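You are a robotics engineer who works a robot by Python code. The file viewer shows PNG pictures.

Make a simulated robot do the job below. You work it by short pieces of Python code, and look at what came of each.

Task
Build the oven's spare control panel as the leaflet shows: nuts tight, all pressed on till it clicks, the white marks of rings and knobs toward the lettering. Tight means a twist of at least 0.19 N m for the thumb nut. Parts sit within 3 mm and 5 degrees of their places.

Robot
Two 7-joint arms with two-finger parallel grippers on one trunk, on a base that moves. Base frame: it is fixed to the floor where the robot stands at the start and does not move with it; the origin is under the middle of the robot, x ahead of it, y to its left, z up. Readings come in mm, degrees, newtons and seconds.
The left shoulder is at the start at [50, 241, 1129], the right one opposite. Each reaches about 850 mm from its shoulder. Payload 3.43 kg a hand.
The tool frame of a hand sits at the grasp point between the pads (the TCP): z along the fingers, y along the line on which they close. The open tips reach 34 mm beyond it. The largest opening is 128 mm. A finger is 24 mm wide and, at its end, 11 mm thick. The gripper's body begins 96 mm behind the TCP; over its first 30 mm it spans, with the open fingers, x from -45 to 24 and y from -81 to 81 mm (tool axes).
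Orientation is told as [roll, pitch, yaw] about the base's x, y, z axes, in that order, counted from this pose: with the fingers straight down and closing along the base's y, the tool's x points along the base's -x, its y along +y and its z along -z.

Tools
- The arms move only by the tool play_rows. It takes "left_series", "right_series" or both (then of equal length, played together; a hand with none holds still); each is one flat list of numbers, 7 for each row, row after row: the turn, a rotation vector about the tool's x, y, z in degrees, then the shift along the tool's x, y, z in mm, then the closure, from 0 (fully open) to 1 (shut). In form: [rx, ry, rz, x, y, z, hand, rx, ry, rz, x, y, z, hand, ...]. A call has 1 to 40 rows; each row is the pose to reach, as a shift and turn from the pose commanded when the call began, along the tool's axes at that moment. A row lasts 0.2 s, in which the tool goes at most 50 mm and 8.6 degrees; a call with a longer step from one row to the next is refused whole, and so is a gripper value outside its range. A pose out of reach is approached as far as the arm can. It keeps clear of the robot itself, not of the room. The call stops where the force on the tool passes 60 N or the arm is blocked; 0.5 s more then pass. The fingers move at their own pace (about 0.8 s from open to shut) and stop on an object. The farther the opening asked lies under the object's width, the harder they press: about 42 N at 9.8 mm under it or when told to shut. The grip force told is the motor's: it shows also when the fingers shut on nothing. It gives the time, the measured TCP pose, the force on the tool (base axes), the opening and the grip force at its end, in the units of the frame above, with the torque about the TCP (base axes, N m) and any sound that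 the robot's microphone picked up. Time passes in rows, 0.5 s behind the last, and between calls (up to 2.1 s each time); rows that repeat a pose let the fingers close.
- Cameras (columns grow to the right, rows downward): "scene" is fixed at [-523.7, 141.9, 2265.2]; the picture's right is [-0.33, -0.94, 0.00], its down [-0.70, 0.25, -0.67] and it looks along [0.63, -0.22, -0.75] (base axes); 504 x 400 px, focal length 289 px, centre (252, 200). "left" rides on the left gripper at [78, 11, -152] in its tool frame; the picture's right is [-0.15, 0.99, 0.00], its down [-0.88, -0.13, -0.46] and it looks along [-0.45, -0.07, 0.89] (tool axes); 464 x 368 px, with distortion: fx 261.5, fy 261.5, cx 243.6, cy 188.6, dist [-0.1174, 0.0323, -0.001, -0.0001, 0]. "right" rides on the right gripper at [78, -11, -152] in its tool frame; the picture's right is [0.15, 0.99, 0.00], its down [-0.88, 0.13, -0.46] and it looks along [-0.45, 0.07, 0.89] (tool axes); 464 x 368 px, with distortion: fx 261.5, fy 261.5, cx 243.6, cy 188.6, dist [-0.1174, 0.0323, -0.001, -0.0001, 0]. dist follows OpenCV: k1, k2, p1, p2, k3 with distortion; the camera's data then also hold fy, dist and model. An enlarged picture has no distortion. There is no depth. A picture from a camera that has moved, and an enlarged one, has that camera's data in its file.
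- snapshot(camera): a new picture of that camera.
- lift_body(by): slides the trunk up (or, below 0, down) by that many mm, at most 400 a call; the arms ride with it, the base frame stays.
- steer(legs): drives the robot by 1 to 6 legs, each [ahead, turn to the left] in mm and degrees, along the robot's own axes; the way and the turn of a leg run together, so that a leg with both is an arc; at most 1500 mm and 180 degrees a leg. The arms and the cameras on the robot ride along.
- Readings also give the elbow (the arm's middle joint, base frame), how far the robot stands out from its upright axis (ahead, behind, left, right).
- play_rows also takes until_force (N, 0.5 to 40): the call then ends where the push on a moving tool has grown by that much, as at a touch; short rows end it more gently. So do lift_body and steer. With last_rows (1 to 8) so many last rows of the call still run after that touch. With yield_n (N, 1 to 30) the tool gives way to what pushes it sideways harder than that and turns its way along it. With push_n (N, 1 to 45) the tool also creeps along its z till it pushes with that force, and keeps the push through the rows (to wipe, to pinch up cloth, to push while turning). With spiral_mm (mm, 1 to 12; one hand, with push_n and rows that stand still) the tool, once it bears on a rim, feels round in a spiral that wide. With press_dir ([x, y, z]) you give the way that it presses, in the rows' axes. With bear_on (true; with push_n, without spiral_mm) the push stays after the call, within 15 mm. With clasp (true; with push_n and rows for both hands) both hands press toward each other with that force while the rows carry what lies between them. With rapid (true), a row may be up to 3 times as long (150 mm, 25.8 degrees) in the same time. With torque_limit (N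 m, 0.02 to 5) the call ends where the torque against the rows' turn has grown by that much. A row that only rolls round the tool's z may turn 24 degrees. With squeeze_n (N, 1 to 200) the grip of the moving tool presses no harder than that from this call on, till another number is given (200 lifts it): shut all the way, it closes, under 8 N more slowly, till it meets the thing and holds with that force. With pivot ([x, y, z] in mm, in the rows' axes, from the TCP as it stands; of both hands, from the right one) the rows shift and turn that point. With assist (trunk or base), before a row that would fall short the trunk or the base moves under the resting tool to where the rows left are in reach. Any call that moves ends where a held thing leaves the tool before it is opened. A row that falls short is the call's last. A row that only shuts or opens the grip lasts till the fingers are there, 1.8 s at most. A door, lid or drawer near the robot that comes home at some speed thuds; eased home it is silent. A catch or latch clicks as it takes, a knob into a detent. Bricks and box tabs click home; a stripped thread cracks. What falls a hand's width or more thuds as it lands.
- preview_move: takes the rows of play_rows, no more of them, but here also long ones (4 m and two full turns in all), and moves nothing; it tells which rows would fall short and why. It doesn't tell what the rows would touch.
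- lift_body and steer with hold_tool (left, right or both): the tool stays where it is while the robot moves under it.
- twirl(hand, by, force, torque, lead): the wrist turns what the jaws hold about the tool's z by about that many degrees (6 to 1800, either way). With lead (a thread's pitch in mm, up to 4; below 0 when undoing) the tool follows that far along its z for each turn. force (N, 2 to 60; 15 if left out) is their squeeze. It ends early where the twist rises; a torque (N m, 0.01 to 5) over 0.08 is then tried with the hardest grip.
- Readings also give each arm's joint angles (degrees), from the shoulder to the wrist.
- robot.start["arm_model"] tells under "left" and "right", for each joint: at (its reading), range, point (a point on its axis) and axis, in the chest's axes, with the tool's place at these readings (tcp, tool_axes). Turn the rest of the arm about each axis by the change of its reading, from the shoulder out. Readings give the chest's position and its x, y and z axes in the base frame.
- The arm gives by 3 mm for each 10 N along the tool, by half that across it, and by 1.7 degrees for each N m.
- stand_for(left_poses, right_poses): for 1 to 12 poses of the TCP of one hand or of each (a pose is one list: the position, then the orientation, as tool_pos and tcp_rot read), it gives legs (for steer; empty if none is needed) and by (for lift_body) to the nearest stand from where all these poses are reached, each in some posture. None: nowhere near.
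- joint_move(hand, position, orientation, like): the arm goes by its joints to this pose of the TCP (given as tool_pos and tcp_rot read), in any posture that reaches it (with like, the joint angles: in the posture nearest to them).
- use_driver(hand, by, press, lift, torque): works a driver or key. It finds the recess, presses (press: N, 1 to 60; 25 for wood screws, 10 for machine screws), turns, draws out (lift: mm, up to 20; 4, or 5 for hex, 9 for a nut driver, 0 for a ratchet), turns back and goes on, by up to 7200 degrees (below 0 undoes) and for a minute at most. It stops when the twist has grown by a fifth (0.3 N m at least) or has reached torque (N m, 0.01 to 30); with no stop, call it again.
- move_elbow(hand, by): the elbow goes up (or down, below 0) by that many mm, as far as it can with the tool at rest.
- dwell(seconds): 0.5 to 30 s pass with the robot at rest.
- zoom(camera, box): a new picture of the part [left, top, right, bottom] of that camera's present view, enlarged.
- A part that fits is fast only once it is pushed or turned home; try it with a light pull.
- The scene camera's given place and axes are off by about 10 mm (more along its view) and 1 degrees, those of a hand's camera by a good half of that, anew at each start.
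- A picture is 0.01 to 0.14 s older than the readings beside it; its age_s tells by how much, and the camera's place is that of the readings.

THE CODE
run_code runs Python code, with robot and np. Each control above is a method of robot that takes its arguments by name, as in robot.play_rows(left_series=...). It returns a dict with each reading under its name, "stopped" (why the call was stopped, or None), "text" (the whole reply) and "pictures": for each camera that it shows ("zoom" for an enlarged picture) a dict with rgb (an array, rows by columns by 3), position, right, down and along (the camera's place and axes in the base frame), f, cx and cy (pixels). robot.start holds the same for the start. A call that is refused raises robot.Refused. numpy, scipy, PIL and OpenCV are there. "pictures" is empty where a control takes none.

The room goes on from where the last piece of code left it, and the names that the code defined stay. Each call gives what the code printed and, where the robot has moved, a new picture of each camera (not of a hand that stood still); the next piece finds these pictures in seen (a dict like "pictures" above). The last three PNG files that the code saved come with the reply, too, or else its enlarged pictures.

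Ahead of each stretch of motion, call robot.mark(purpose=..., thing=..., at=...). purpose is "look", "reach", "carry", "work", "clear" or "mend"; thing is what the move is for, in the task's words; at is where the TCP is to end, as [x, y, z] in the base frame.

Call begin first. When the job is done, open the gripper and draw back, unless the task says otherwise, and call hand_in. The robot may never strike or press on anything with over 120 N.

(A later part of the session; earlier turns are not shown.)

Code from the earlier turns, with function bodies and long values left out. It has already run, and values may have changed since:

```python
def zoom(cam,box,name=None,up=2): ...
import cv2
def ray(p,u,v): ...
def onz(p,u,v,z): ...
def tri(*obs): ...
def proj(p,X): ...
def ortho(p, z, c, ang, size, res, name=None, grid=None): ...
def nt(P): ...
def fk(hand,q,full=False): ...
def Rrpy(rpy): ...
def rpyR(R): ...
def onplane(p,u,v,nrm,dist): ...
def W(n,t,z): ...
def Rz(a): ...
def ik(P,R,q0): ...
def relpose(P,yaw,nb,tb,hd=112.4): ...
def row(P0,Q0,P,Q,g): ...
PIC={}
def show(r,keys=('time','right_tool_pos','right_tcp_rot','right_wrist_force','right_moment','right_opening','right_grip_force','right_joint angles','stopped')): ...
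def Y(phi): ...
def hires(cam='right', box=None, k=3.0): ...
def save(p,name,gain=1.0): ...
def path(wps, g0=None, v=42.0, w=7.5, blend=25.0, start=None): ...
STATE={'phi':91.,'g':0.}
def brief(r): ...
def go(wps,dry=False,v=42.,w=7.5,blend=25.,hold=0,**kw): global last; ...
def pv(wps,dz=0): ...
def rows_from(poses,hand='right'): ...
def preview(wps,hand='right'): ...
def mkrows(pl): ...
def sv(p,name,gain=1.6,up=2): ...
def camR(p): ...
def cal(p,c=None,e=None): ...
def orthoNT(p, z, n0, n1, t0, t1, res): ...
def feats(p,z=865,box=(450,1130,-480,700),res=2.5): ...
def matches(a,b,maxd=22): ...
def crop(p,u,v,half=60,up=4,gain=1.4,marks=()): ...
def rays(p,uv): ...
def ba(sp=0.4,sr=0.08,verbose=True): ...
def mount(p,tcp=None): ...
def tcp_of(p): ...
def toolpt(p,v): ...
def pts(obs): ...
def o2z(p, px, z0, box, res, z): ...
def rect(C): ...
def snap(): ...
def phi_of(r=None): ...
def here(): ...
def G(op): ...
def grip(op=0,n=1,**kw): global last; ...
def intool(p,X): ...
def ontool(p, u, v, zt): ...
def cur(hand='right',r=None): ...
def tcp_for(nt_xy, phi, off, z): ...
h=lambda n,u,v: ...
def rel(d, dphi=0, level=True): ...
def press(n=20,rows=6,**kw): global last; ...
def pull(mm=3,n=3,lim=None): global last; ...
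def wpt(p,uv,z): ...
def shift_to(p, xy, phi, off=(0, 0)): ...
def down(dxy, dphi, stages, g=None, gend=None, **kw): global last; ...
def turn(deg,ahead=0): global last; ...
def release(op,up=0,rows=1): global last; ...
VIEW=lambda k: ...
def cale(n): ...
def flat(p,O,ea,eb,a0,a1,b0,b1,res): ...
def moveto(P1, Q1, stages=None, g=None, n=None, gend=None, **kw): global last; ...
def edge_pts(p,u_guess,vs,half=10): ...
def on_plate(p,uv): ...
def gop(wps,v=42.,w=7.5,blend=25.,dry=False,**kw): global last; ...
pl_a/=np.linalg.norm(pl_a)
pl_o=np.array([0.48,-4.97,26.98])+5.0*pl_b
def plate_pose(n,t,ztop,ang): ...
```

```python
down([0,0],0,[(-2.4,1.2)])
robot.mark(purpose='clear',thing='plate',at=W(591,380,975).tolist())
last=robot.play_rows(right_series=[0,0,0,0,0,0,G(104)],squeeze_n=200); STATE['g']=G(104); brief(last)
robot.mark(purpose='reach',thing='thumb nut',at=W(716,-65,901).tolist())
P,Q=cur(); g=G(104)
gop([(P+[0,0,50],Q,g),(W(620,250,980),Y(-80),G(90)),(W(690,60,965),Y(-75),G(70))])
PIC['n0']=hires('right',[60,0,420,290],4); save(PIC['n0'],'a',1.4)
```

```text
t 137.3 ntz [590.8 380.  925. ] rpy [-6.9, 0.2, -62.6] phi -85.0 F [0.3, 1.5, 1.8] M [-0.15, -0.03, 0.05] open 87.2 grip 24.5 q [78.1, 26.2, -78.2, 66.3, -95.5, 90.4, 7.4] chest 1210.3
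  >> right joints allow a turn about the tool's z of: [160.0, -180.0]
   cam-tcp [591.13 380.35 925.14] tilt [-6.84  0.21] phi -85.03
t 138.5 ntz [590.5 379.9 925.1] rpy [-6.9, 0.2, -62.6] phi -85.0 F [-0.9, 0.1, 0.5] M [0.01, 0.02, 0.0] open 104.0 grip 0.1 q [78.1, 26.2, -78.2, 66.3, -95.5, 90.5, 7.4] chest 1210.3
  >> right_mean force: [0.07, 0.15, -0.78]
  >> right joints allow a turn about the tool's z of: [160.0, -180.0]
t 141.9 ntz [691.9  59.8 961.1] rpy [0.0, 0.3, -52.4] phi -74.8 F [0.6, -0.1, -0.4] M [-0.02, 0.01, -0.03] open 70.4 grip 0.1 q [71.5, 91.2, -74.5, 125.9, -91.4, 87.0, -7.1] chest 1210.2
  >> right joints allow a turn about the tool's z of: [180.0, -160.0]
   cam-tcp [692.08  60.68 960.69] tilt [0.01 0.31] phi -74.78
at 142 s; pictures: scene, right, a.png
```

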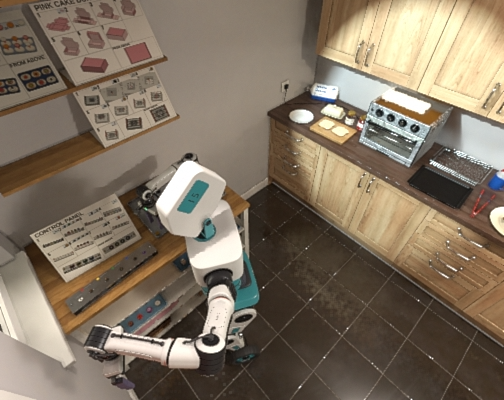

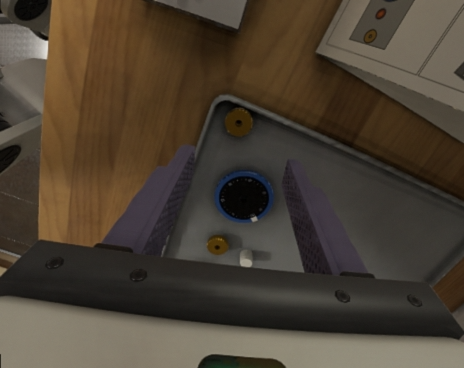

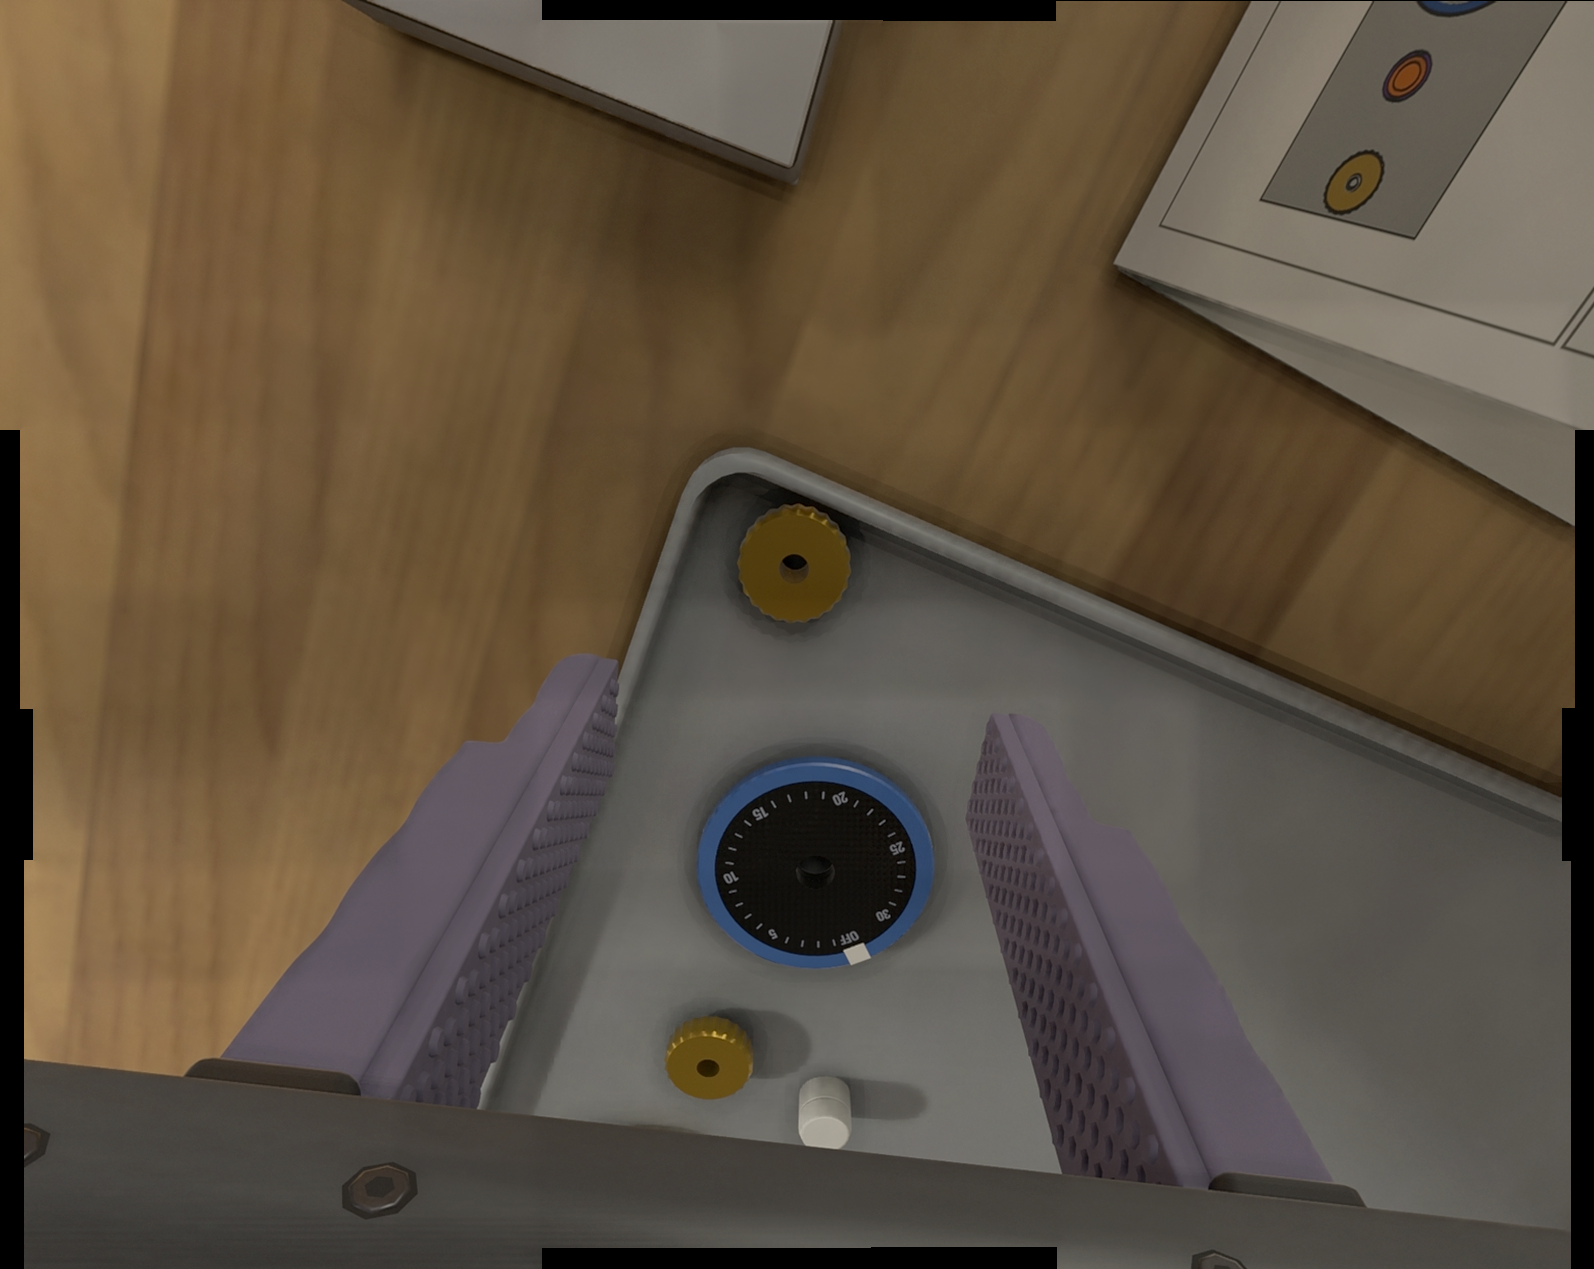

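```python
PIC['n0h']=hires('right',[190,85,290,275],6)
p=PIC['n0']
print('nut1',pts([('n0',793.5,569),('c1',126,528),('t1',594,26)]),pts([('n0',793.5,569),('c1',126,528)]))
print('nut2',pts([('n0',707.5,1068),('t1',543,450),('r1',19,426)]))
print('cap',pts([('n0',825,1133),('t1',626,505),('r1',143,467),('pl1',385,75)]))
print('bring',pts([('n0',815,872),('t1',618,291)]),pts([('n0',857,953),('t1',648,364),('r1',70,268)]))
ims=[]
for n in ('n0h','c1','t1'):
    im,_=orthoNT(cale(n),876,645,725,35,115,6); ims.append((255*(im/255.)**(1/1.5)).astype(np.uint8))
save(np.hstack(ims),'a')
save(np.hstack([crop(PIC['r1'],45,425,60,4,1.3),crop(PIC['n0'],710,1060,60,4,1.5),crop(PIC['s_ra'],246,195,30,8,1.5)]),'b')
```

```text
nut1 (array([682.1,  79.6, 873.6]), array([0.7, 0.5, 0.3])) (array([681.7,  80.3, 874.8]), array([0.4, 0.4]))
nut2 (array([716.1, -65. , 875.6]), array([0.7, 0.3, 0.3]))
cap (array([756. , -69.2, 880.7]), array([0.2, 0.3, 0.8, 0.5]))
bring (array([719.7,   6.2, 869.8]), array([0.3, 0.3])) (array([740.7, -13.1, 871.1]), array([0.8, 0.2, 0.6]))
at 142 s; pictures: a.png, b.png
```

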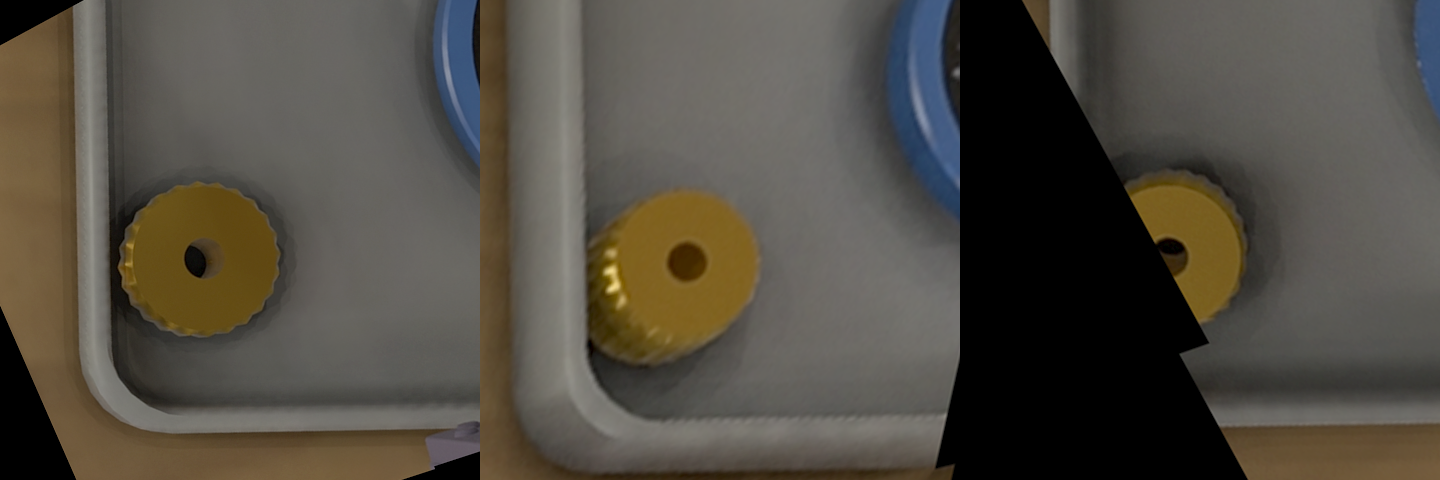

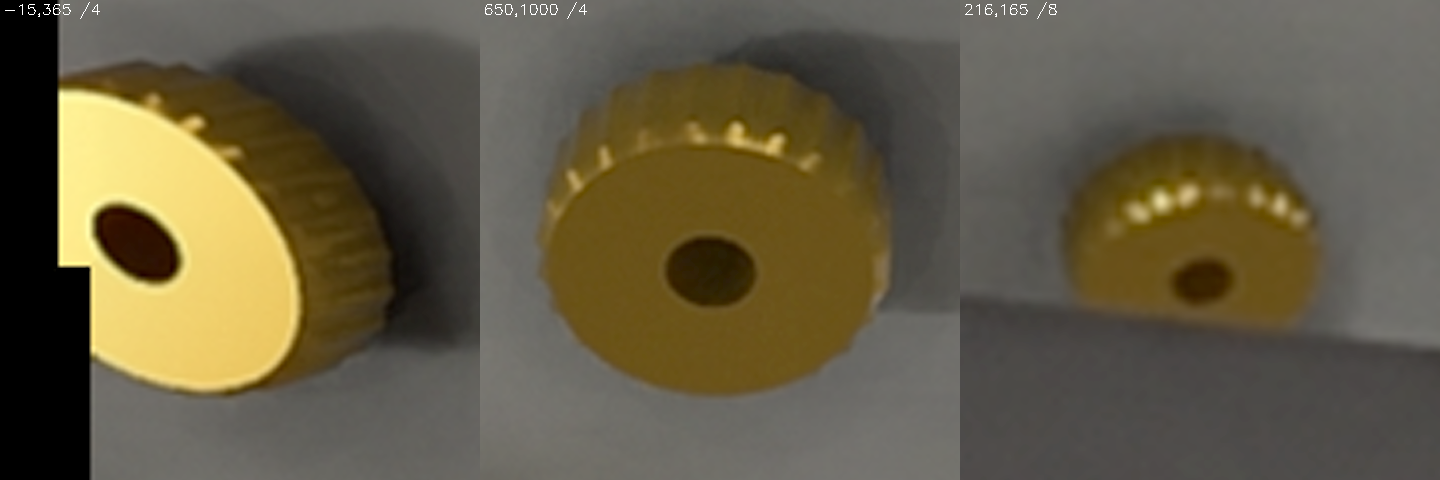

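```python
robot.mark(purpose='reach',thing='thumb nut',at=W(683,77,909.5).tolist())
go([(W(683,77,925),-90,G(3))],v=20); here()
down([0,0],0,[(-9,3),(-21,1.5)],until_force=2.5)
PIC['n1']=hires('right',[190,110,290,220],6); save(PIC['n1'],'a',1.4)
```

```text
t 143.8 ntz [681.3  76.3 924.3] rpy [0.0, -0.4, -67.8] phi -90.2 F [-0.3, 0.7, -0.7] M [0.02, -0.01, 0.03] open 3.5 grip 0.0 q [67.5, 86.4, -77.1, 124.6, -96.5, 83.3, 12.2] chest 1210.2
  >> right joints allow a turn about the tool's z of: [160.0, -180.0]
   cam-tcp [681.67  75.93 924.33] tilt [ 0.03 -0.37] phi -90.25
t 146.1 ntz [681.9  76.  911.4] rpy [0.0, -0.4, -67.8] phi -90.2 F [-0.6, -0.2, 0.3] M [-0.01, 0.03, 0.01] open 3.5 grip 0.0 q [65.9, 86.0, -78.1, 124.1, -98.1, 81.3, 12.2] chest 1210.2
  >> right joints allow a turn about the tool's z of: [160.0, -180.0]
  >> stopped in row 9 (right hand): the force on the tool changed by as much as was asked; the commanded pose now lies on the row's line, as far along as the tool got
   cam-tcp [682.1   76.42 911.48] tilt [ 0.04 -0.4 ] phi -90.21
at 146 s; pictures: scene, right, a.png
```

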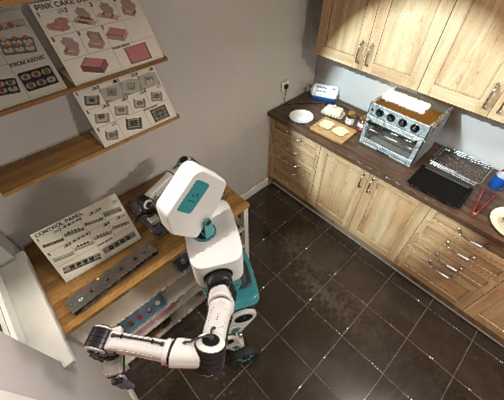

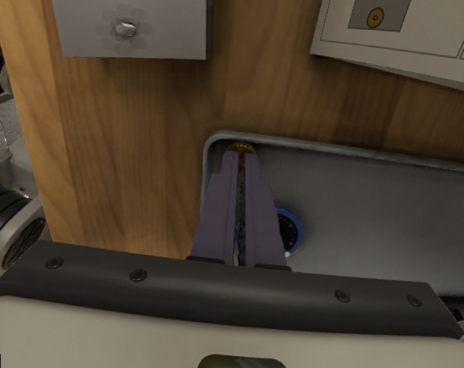

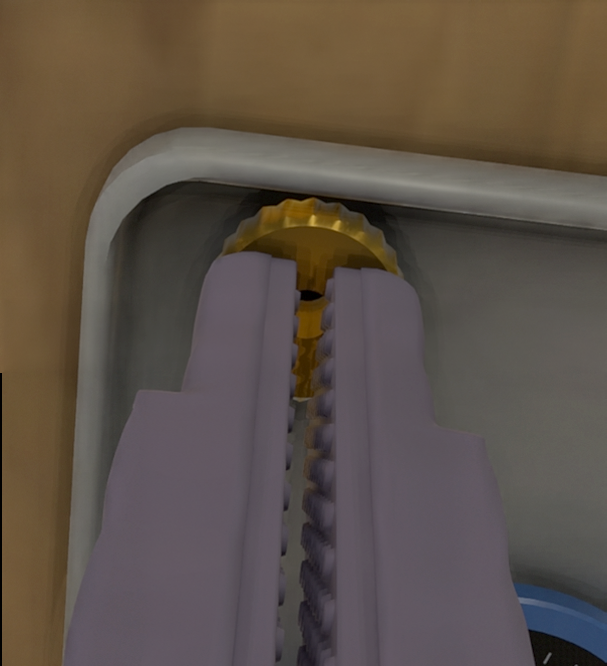

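```python
robot.mark(purpose='work',thing='thumb nut',at=W(699,70,911).tolist())
P,Q=cur(); g=STATE['g']
pl=[(P,Q,g)]*3+[(P+W(17*f,-6*f,0),Q,g) for f in (0.1,0.25,0.45,0.65,0.85,1,1)]
last=robot.play_rows(right_series=rows_from(pl),push_n=3); brief(last); here()
PIC['n2']=hires('right',[190,110,290,220],6); save(PIC['n2'],'a',1.4)
```

```text
t 148.2 ntz [697.8  71.3 911.1] rpy [-0.2, -0.1, -67.7] phi -90.1 F [-1.7, 1.1, 1.7] M [0.05, 0.11, 0.01] open 3.1 grip 0.4 q [65.5, 87.7, -77.8, 121.8, -97.1, 80.1, 8.1] chest 1210.2
  >> right joints allow a turn about the tool's z of: [160.0, -180.0]
   cam-tcp [697.7   70.64 910.62] tilt [-0.18 -0.08] phi -90.09
at 148 s; pictures: scene, right, a.png
```

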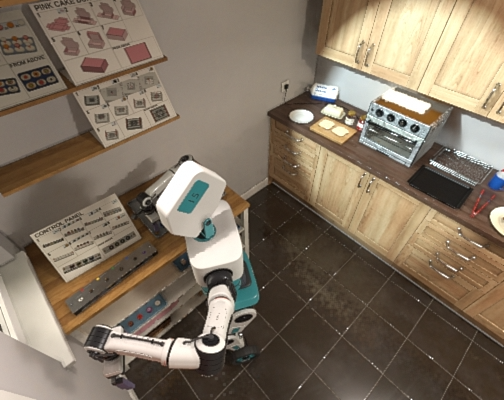

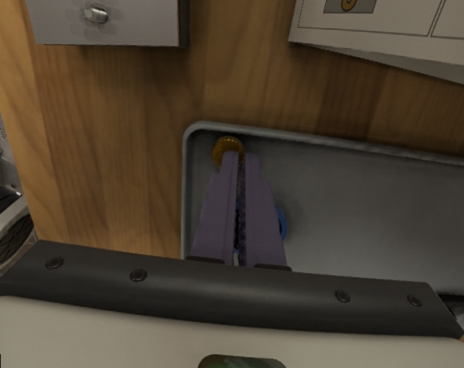

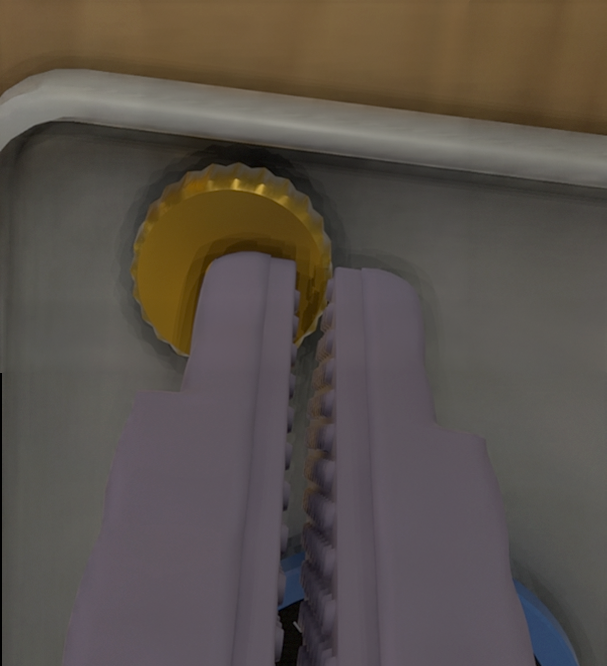

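```python
def circ(Pts):
    P=np.array(Pts)[:,:2]; A=np.c_[2*P,np.ones(len(P))]; s=np.linalg.lstsq(A,(P**2).sum(1),rcond=None)[0]; r=np.sqrt(s[2]+s[:2]@s[:2])
    return s[:2],r,np.std(np.linalg.norm(P-s[:2],axis=1))
PIC['n2w']=hires('right',[165,105,290,220],6)
p=PIC['n2w']; im,_=orthoNT(cal(p),876.6,645,725,35,115,8); save(im,'a',1.5)
print(circ([wpt(PIC['n2'],q,876.6) for q in [(139,290),(150,235),(178,202),(230,189),(288,207),(319,250),(160,335)]]))
print('rim',wpt(p,(0,0),876))
```

```text
(array([687.2,  78.2]), np.float64(11.984653342588077), np.float64(0.14164704564367084))
rim [638.2 109.8 876. ]
at 148 s; pictures: a.png
```

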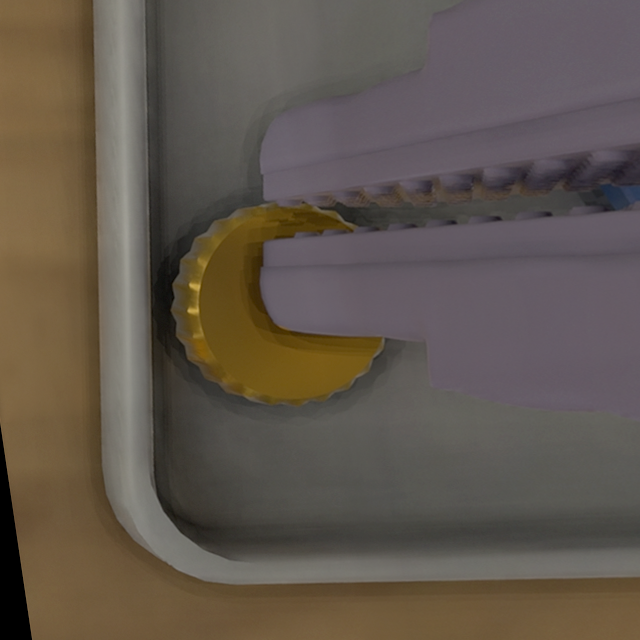

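```python
robot.mark(purpose='reach',thing='thumb nut',at=W(690.6,77,902.5).tolist())
P,Q=cur(); Q1=Y(-90)
pl=[(P+[0,0,5],Q,G(3)),(P+W(-2,2,9),Q,G(25)),(W(690.8,77,920),Q1,G(40)),(W(690.8,77,918),Q1,G(40)),(W(690.8,77,915),Q1,G(40))]
last=robot.play_rows(right_series=rows_from(pl)); STATE['g']=G(40); brief(last); here()
PIC['n3']=hires('right',[175,105,300,220],6); save(PIC['n3'],'a',1.4)
```

```text
t 149.5 ntz [693.5  77.9 913.2] rpy [-0.2, -0.1, -67.7] phi -90.1 F [-0.4, -0.7, -1.1] M [0.02, 0.02, -0.02] open 40.3 grip 0.0 q [65.8, 86.1, -77.1, 122.1, -97.2, 81.4, 9.9] chest 1210.2
  >> right joints allow a turn about the tool's z of: [160.0, -180.0]
   cam-tcp [692.57  78.6  913.52] tilt [-0.16 -0.11] phi -90.14
at 150 s; pictures: scene, right, a.png
```

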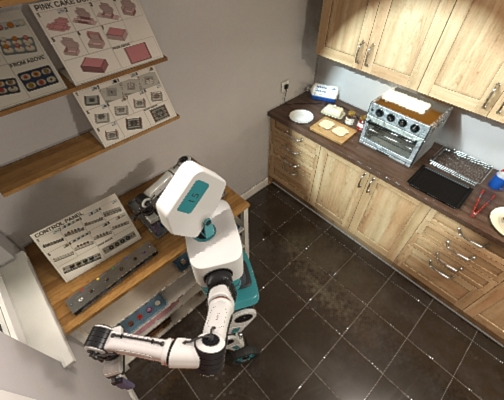

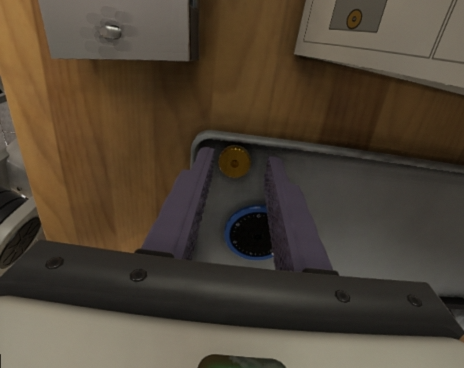

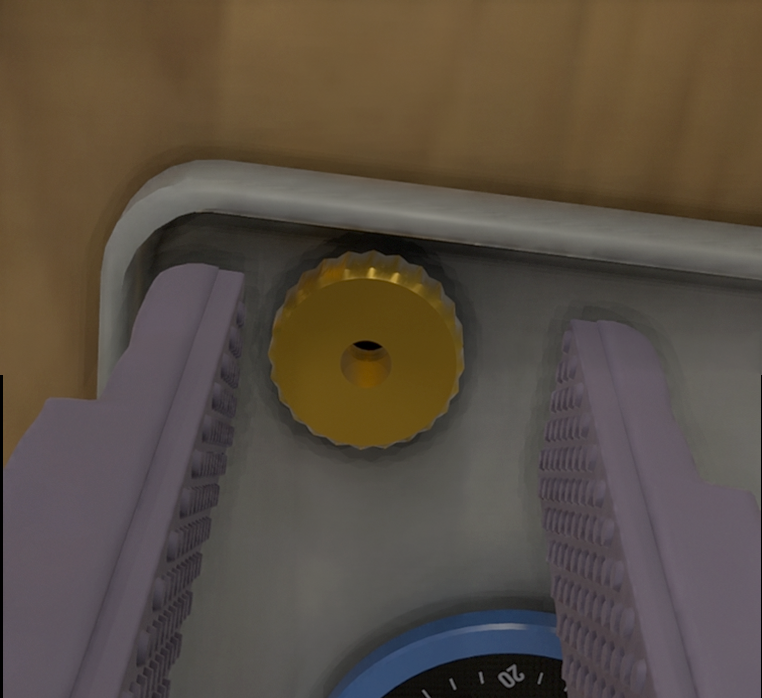

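```python
p=PIC['n3']; c=wpt(p,(366,366),876.6); print(c,intool(p,W(*c)))
dt=c[1]-nt(toolpt(p,[0,0,37]))[1]
r=down([-0.3,dt],0,[(-10.5,2.2)],until_force=3)
```

```text
[687.4  79.3 876.6] [ 0.1 -4.1 37.3]
t 151.0 ntz [692.2  77.9 903.7] rpy [-0.2, -0.2, -67.7] phi -90.1 F [0.0, -0.1, -0.5] M [0.0, 0.02, -0.03] open 40.3 grip 0.0 q [64.5, 85.8, -77.9, 121.7, -98.4, 79.8, 10.1] chest 1210.2
  >> right joints allow a turn about the tool's z of: [160.0, -180.0]
   cam-tcp [691.35  78.22 903.53] tilt [-0.16 -0.17] phi -90.21
at 151 s; pictures: scene, right
```

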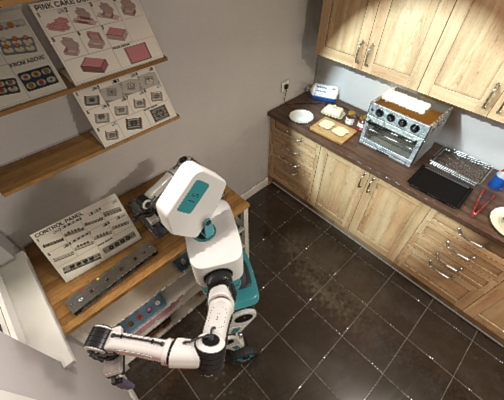

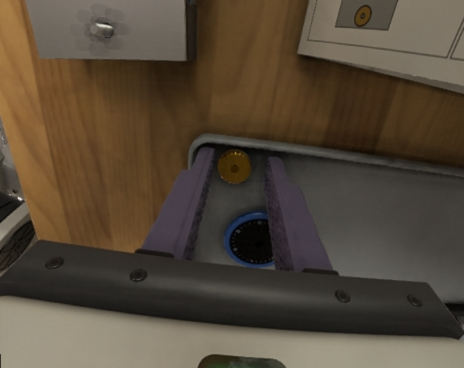

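```python
grip(12); here()
PIC['n4']=hires('right',[190,110,290,220],6); save(PIC['n4'],'a',1.4)
```

```text
t 151.8 ntz [692.2  77.4 903.9] rpy [0.2, 0.2, -67.8] phi -90.2 F [0.8, -0.7, 1.0] M [-0.01, 0.0, -0.02] open 23.4 grip 42.0 q [64.4, 86.2, -77.9, 122.3, -98.9, 79.3, 10.3] chest 1210.3
  >> right_mean force: [-0.37, -0.06, 0.06]
  >> right joints allow a turn about the tool's z of: [160.0, -180.0]
   cam-tcp [691.98  77.9  904.24] tilt [0.19 0.23] phi -90.19
at 152 s; pictures: scene, right, a.png
```

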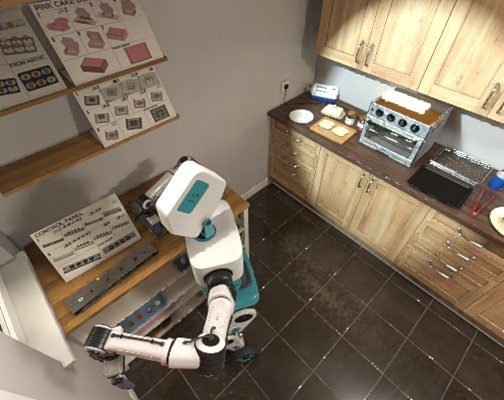

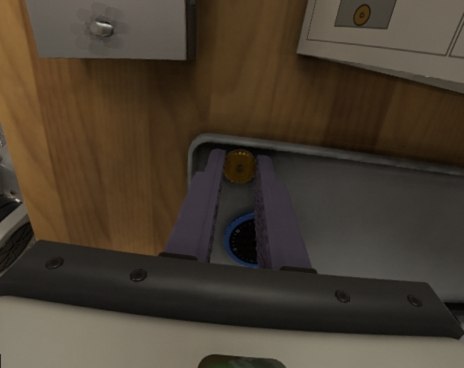

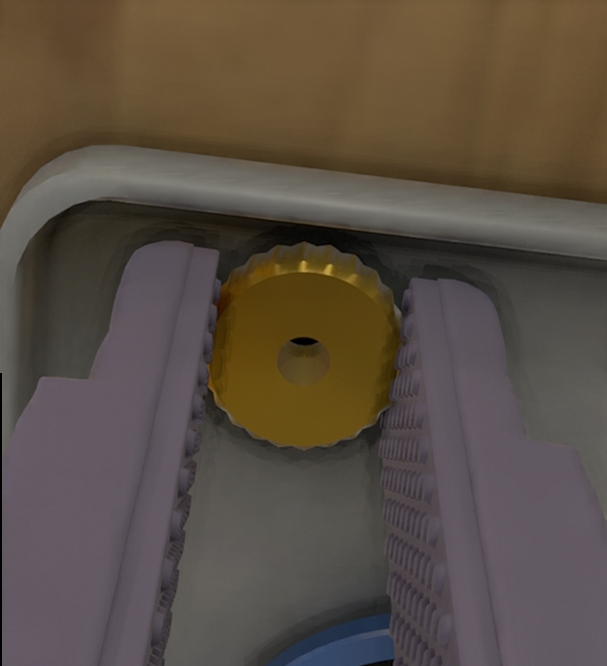

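```python
p=PIC['n4']; hn=ontool(p,303,361,27.3); print('nut in hand',hn)
PIC['n5']=hires('right',[25,0,205,75],6); save(PIC['n5'],'a',1.3)
RST=np.array([606.9,162.2]); ph=-90
robot.mark(purpose='carry',thing='thumb nut',at=tcp_for(RST,ph,hn,952).tolist())
Pt=tcp_for(RST,ph,hn,988); g=STATE['g']
go([(W(692,78,960),-90,g),(Pt+[0,0,14],ph,g),(Pt,ph,g)],v=32,blend=15); here()
PIC['n6']=hires('right',[170,70,310,210],6); save(PIC['n6'],'b',1.3)
```

```text
nut in hand [ 1.2 -0.1 27.3]
t 154.0 ntz [606.7 160.3 985.4] rpy [-0.2, -0.3, -67.2] phi -89.6 F [-0.2, 0.4, -0.8] M [0.0, -0.01, -0.02] open 23.1 grip 42.1 q [75.8, 65.1, -71.2, 123.0, -91.7, 98.2, 29.9] chest 1210.4
  >> right joints allow a turn about the tool's z of: [140.0, -200.0]
   cam-tcp [606.65 160.32 985.72] tilt [-0.09 -0.24] phi -89.65
at 154 s; pictures: scene, right, a.png, b.png
```

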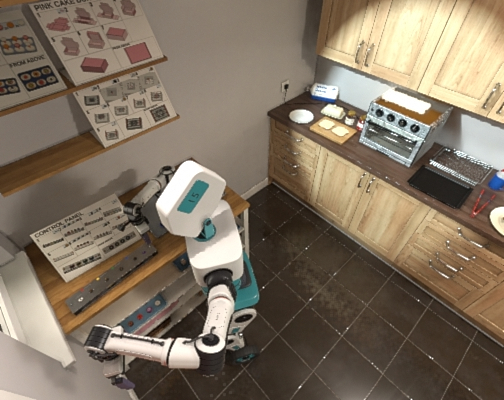

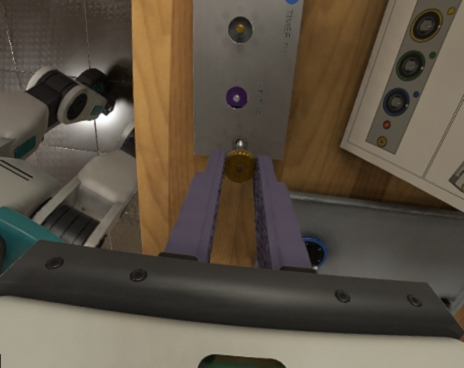

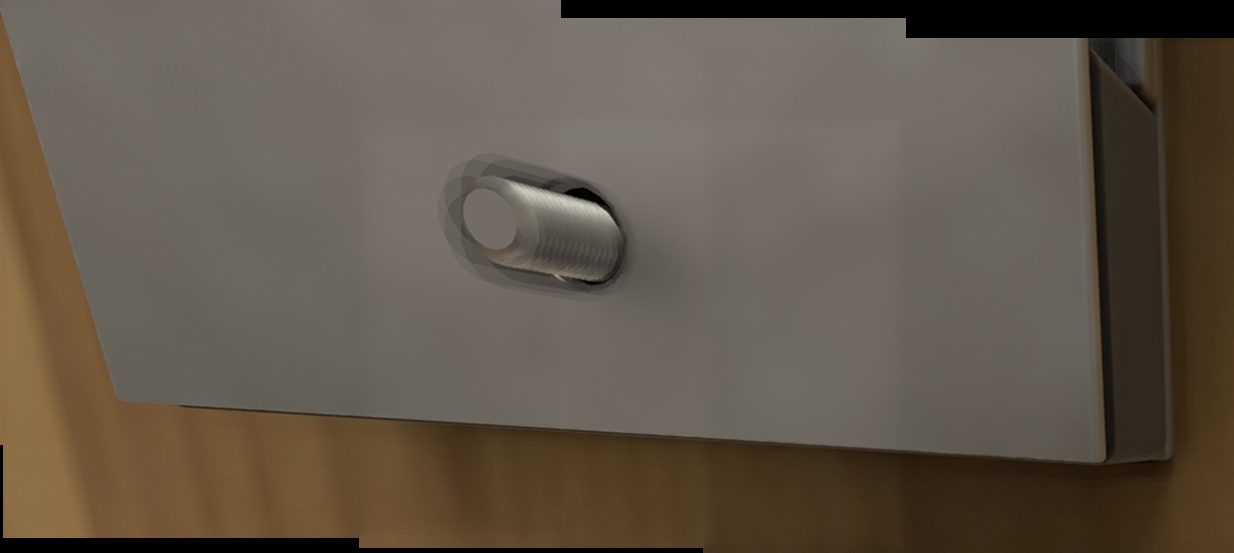

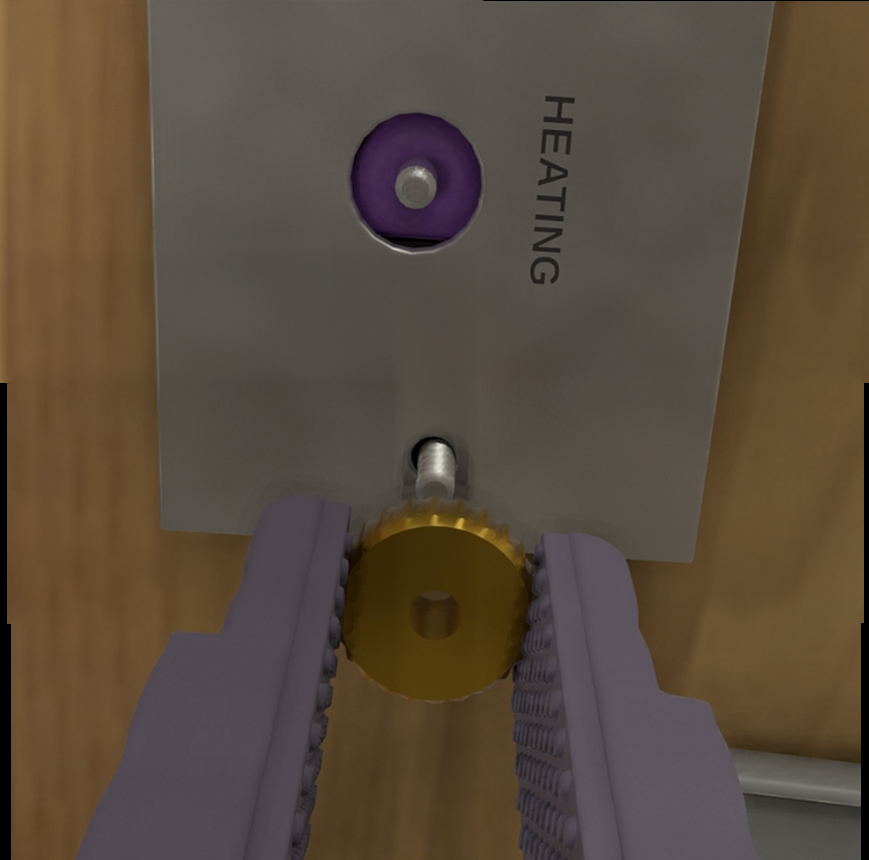

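```python
p=PIC['n6']
with np.printoptions(precision=2):
    print('tip',pts([('n6',435,496),('n5',489,219)])); print('corners',pts([('n6',161,528),('n5',116,400)]),pts([('n6',693,563),('n5',1105,463)]))
    hn=ontool(p,435.5,615,27.3); print('nut',hn)
    for z in (897,898,899): print(z,wpt(p,(161,528),z),wpt(p,(693,563),z),np.linalg.norm(wpt(p,(161,528),z)-wpt(p,(693,563),z)),'hole',wpt(p,(434,457),z),'heat',wpt(p,(417,183),z))
    print('pin',wpt(p,(416,188),903),'tip',wpt(p,(435,496),913.3),wpt(p,(435,496),914.3))
    for z in (897,898,899): print(z,wpt(PIC['n5'],(116,400),z),wpt(PIC['n5'],(1105,463),z),np.linalg.norm(wpt(PIC['n5'],(116,400),z)-wpt(PIC['n5'],(1105,463),z)))
    print(wpt(PIC['n5'],(489,219),913.3),wpt(PIC['n5'],(489,219),914.3))
```

```text
tip (array([606.24, 161.55, 913.74]), array([0.59, 0.59]))
corners (array([563.03, 143.35, 898.06]), array([0.2, 0.2])) (array([650.9, 150.6, 897.1]), array([0.65, 0.65]))
nut [ 1.25  0.03 27.3 ]
897 [562.78 142.72 897.  ] [650.55 150.03 897.  ] 88.06997511432962 hole [605.41 161.54 897.  ] heat [596.87 202.76 897.  ]
898 [562.93 143.13 898.  ] [650.33 150.4  898.  ] 87.70758352670127 hole [605.37 161.87 898.  ] heat [596.87 202.92 898.  ]
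899 [563.07 143.53 899.  ] [650.11 150.78 899.  ] 87.34519193907268 hole [605.34 162.2  899.  ] heat [596.88 203.08 899.  ]
pin [596.85 203.02 903.  ] tip [605.94 160.87 913.3 ] [605.9  161.22 914.3 ]
897 [562.39 143.43 897.  ] [651.3 151.1 897. ] 89.24638892769845
898 [563.13 143.52 898.  ] [651.5  151.15 898.  ] 88.696033192331
899 [563.88 143.61 899.  ] [651.7 151.2 899. ] 88.14567745696343
[606.41 162.03 913.3 ] [606.94 162.01 914.3 ]
at 154 s; pictures: none, as the robot has not moved
```

```python
ST=np.array([605.9,161.4]); REF={'heat':wpt(p,(417,183),898.5),'pin':wpt(p,(416,188),903)}
d,dp=shift_to(p,ST,-89.65,(hn[0],hn[1],40.3)); print(d)
down(d*0.7,0,[(-20,8),(-27,3)])
PIC['n7']=hires('right',[170,70,310,210],6); save(PIC['n7'],'b',1.3)
def reg(pa,pb,z,box,res=5,mask=None):
    # shift (n,t) of what picture pb shows against pa, on the plane z
    A,_=orthoNT(cal(pa),z,*box,res); B,_=orthoNT(cal(pb),z,*box,res)
    def pre(I):
        g=cv2.cvtColor(I,cv2.COLOR_RGB2GRAY).astype(np.float32); return cv2.GaussianBlur(g,(0,0),1)-cv2.GaussianBlur(g,(0,0),6)
    a,b=pre(A),pre(B); m=int(5*res); T=a[m:-m,m:-m]
    R=cv2.matchTemplate(b,T,cv2.TM_CCOEFF_NORMED); _,mx,_,(x,y)=cv2.minMaxLoc(R)
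    sub=lambda l,c,r:0.5*(l-r)/(l-2*c+r)
    if 0<x<R.shape[1]-1 and 0<y<R.shape[0]-1: x,y=x+sub(*R[y,x-1:x+2]),y+sub(*R[y-1:y+2,x])
    return np.array([-(y-m)/res,-(x-m)/res]),mx
s,q=reg(PIC['n6'],PIC['n7'],898.5,(606,632,180,226)); print(s,q)
print(shift_to(PIC['n7'],ST+s,phi_of(),(hn[0],hn[1],40.3)))
```

```text
[-0.8 -0. ]
t 155.5 ntz [605.6 158.9 959. ] rpy [-0.2, -0.2, -67.2] phi -89.6 F [-0.1, -0.1, -0.1] M [0.0, -0.01, 0.03] open 23.1 grip 42.4 q [72.5, 65.2, -73.0, 123.2, -95.3, 94.9, 29.8] chest 1210.4
  >> right joints allow a turn about the tool's z of: [140.0, -200.0]
   cam-tcp [605.63 159.   959.31] tilt [-0.09 -0.18] phi -89.63
[ 0.9 -1.1] 0.9640030860900879
(array([1.1, 0.1]), np.float64(0.03237196068209869))
at 155 s; pictures: scene, right, b.png
```

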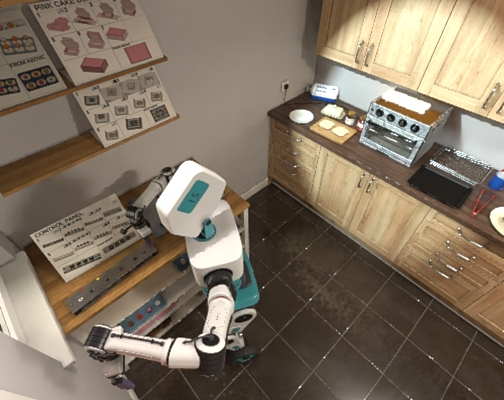

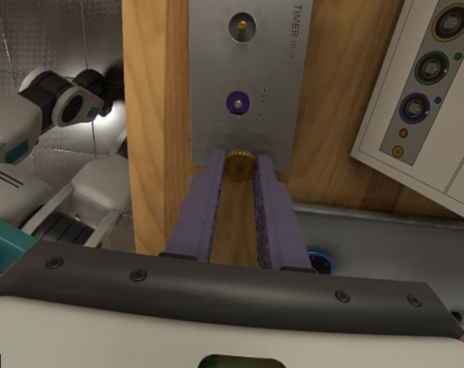

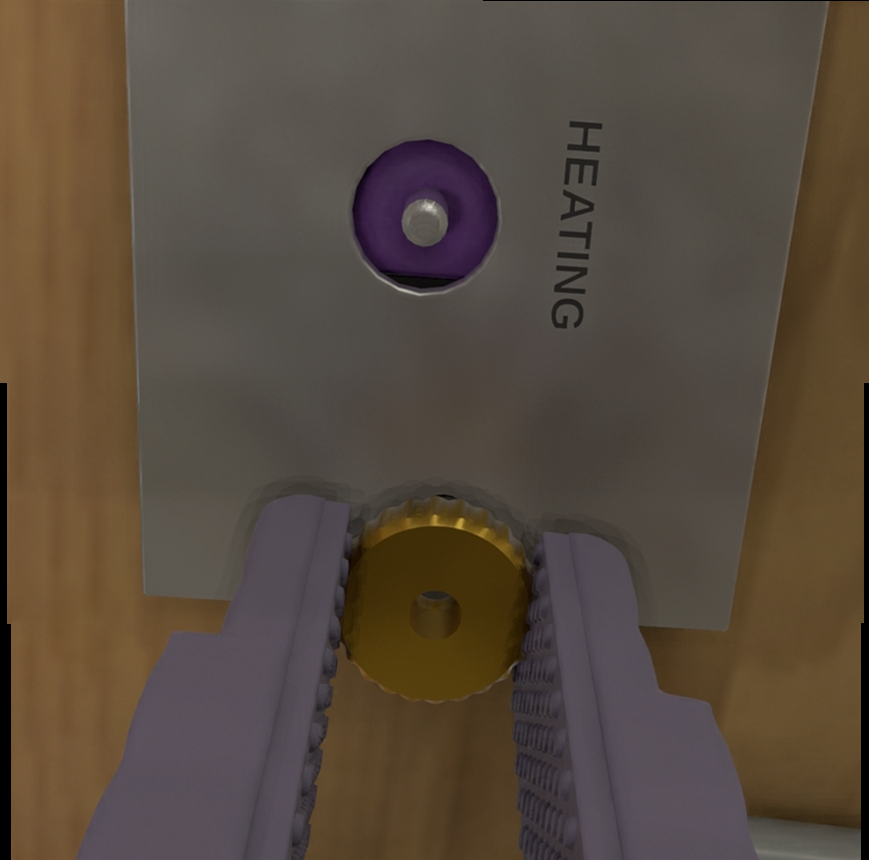

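```python
down([1.0,0.1],0,[(-3,1),(-14,1.5)],until_force=4);
PIC['n8']=hires('right',[170,70,310,210],6); save(PIC['n8'],'b',1.3)
s,q=reg(PIC['n6'],PIC['n8'],898.5,(606,632,180,226)); print(s,q, shift_to(PIC['n8'],ST+s,phi_of(),(hn[0],hn[1],40.3)))
```

```text
t 158.2 ntz [607.2 160.8 944.5] rpy [-0.2, -0.2, -67.2] phi -89.6 F [0.3, 0.1, -0.4] M [0.04, 0.02, 0.04] open 23.1 grip 41.9 q [70.8, 65.3, -73.8, 122.8, -97.2, 93.2, 29.3] chest 1210.4
  >> right joints allow a turn about the tool's z of: [140.0, -200.0]
   cam-tcp [607.79 160.87 944.95] tilt [-0.1  -0.14] phi -89.64
[2.1 0.7] 0.9688690900802612 (array([-0.4, -0. ]), np.float64(0.03941808533352287))
at 158 s; pictures: scene, right, b.png
```

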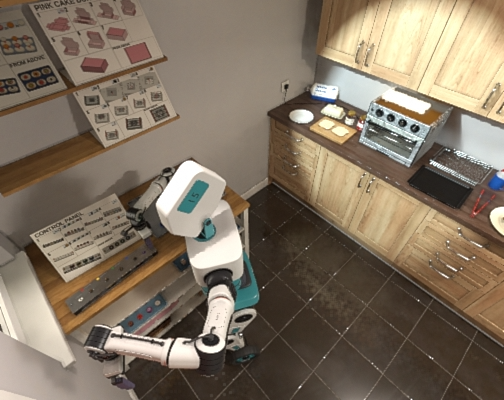

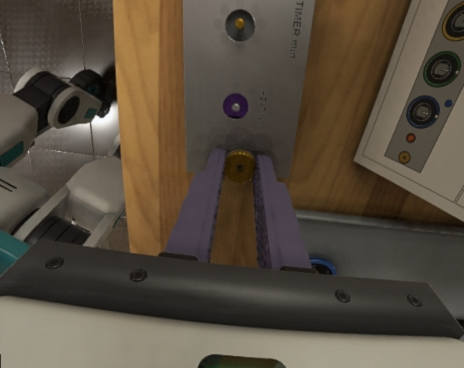

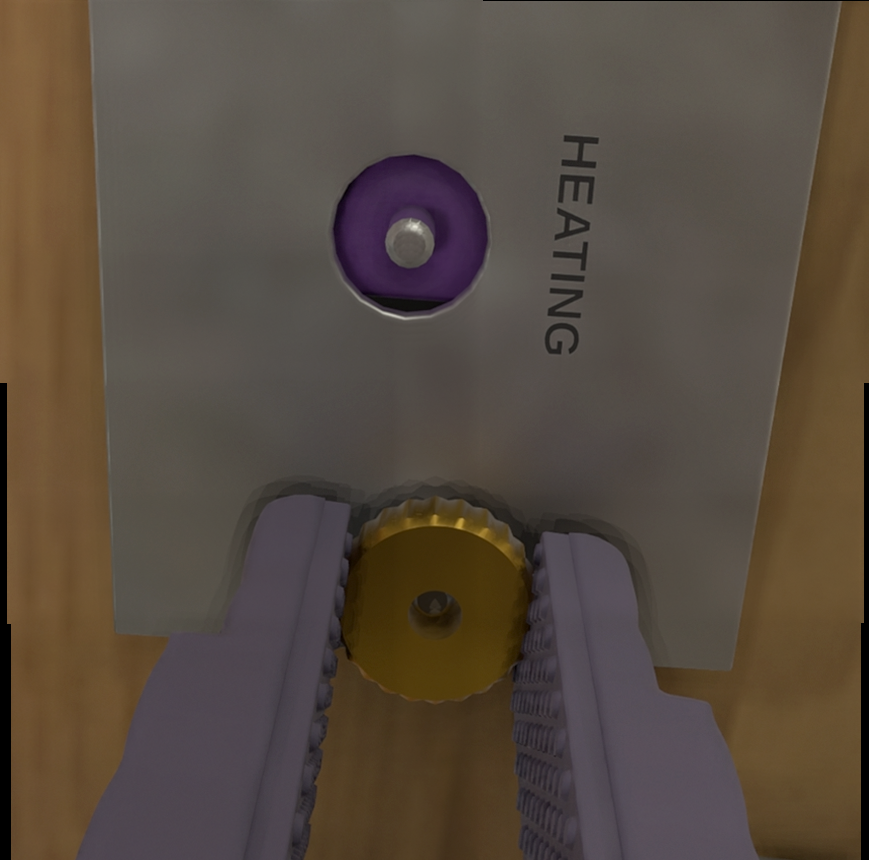

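```python
down([-0.2,0],0,[(-10,1.2)],until_force=4);
```

```text
t 159.5 ntz [607.8 159.9 942.6] rpy [-0.2, -0.2, -67.2] phi -89.6 F [0.1, -0.2, 0.1] M [0.03, 0.0, 0.04] open 23.1 grip 42.4 q [70.5, 65.4, -74.0, 122.8, -97.6, 92.8, 29.2] chest 1210.4
  >> right joints allow a turn about the tool's z of: [140.0, -200.0]
  >> stopped in row 4 (right hand): the force on the tool changed by as much as was asked; the commanded pose now lies on the row's line, as far along as the tool got
   cam-tcp [607.64 159.97 942.58] tilt [-0.11 -0.12] phi -89.64
at 159 s; pictures: scene
```

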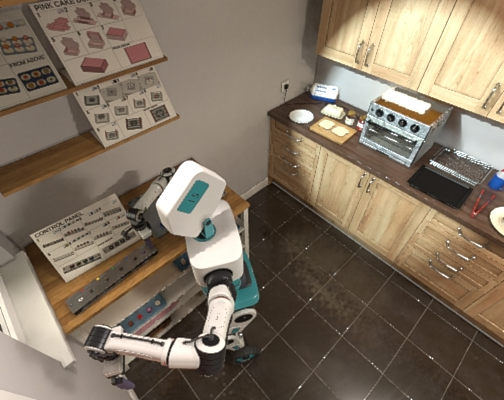

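```python
robot.mark(purpose='work',thing='thumb nut',at=W(607.3,161.5,937).tolist())
last=robot.play_rows(right_series=[0,0,0,0,0,0,G(31), 0,0,0,1.2,0,1.5,G(31)]); STATE['g']=G(31); brief(last); here()
PIC['n9']=hires('right',[205,135,280,200],6); save(PIC['n9'],'b',1.3)
```

```text
t 160.6 ntz [608.  162.3 940.9] rpy [-0.2, -0.2, -67.2] phi -89.6 F [0.4, -0.1, 0.4] M [0.0, 0.0, 0.03] open 30.9 grip 0.1 q [70.4, 65.1, -74.0, 122.5, -97.7, 92.7, 29.1] chest 1210.4
  >> right joints allow a turn about the tool's z of: [140.0, -200.0]
   cam-tcp [608.09 162.17 941.09] tilt [-0.11 -0.17] phi -89.61
at 161 s; pictures: scene, right, b.png
```

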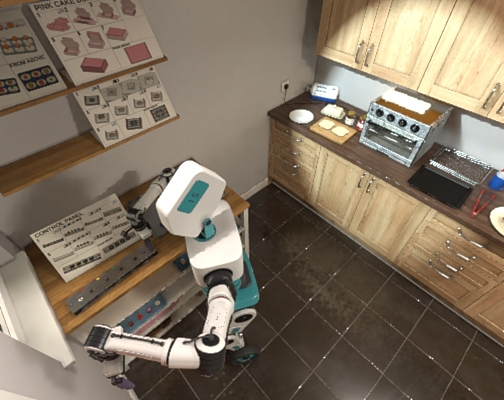

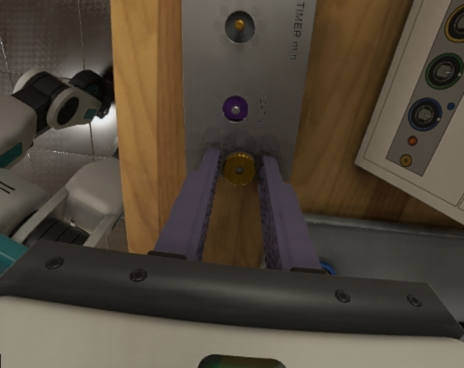

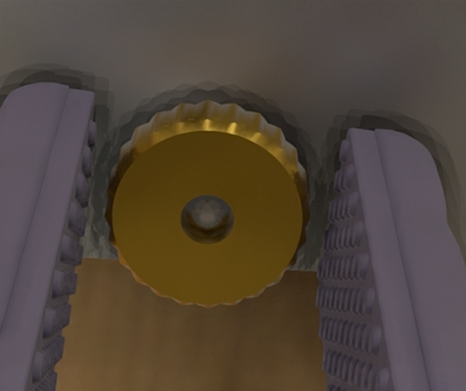

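```python
print(ontool(PIC['n9'],207.5,219,25.8))
last=robot.twirl(hand='right',by=1800,force=15,torque=0.26,lead=1.0); brief(last); here(); print(last['text'][-900:])
PIC['n10']=hires('right',[170,100,310,210],6); save(PIC['n10'],'b',1.3)
```

```text
[ 0.2 -0.2 25.8]
t 221.1 ntz [606.2 162.3 937.5] rpy [0.2, -0.1, 171.8] phi 149.4 F [0.0, -0.6, 0.0] M [0.02, -0.04, -0.02] open 37.8 grip 0.0 q [44.3, 57.3, -43.0, 122.3, -106.3, 106.9, 146.8] chest 1209.7
  >> right_mean force: [-0.01, 0.1, 0.07]
  >> fingers rolled: 1020.0
  >> strokes: 7
   cam-tcp [607.3  161.38 937.85] tilt [ 0.31 -0.09] phi 149.36
6, 453.5, 1183.9]
left_tcp_rot: [0.0, 0.0, 85.9]
left_wrist_force: [0.2, -0.8, 0.1]
left_mean force: [0.01, -0.01, -0.04]
left_moment: [0.03, 0.05, -0.01]
left_opening: 127.9
left_grip_force: 0.0
left_joint angles: [-15.7, 127.7, 28.9, 98.4, 127.0, -92.5, 24.2]
left_elbow: [-274.9, 180.7, 1394.2]
right_tool_pos: [498.6, 381.1, 937.5]
right_tcp_rot: [0.2, -0.1, 171.8]
right_wrist_force: [0.0, -0.6, 0.0]
right_mean force: [-0.01, 0.1, 0.07]
right_moment: [0.02, -0.04, -0.02]
right_opening: 37.8
right_grip_force: 0.0
right_joint angles: [44.3, 57.3, -43.0, 122.3, -106.3, 106.9, 146.8]
right_elbow: [706.3, 175.6, 1089.6]
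trunk travel left (down, up): [-382.0, 19.0]
robot x, y, heading: [199.1, 25.9, 85.9]
stands out: [445.0, 280.0, 553.0, 567.0]
chest position: [198.4, 27.2, 1209.7]
chest axes: [[0.0727, 0.9974, 0.0], [-0.9974, 0.0727, 0.0], [0.0, 0.0, 1.0]]
fingers rolled: 1020.0
strokes: 7
at 221 s; pictures: scene, right, b.png
```

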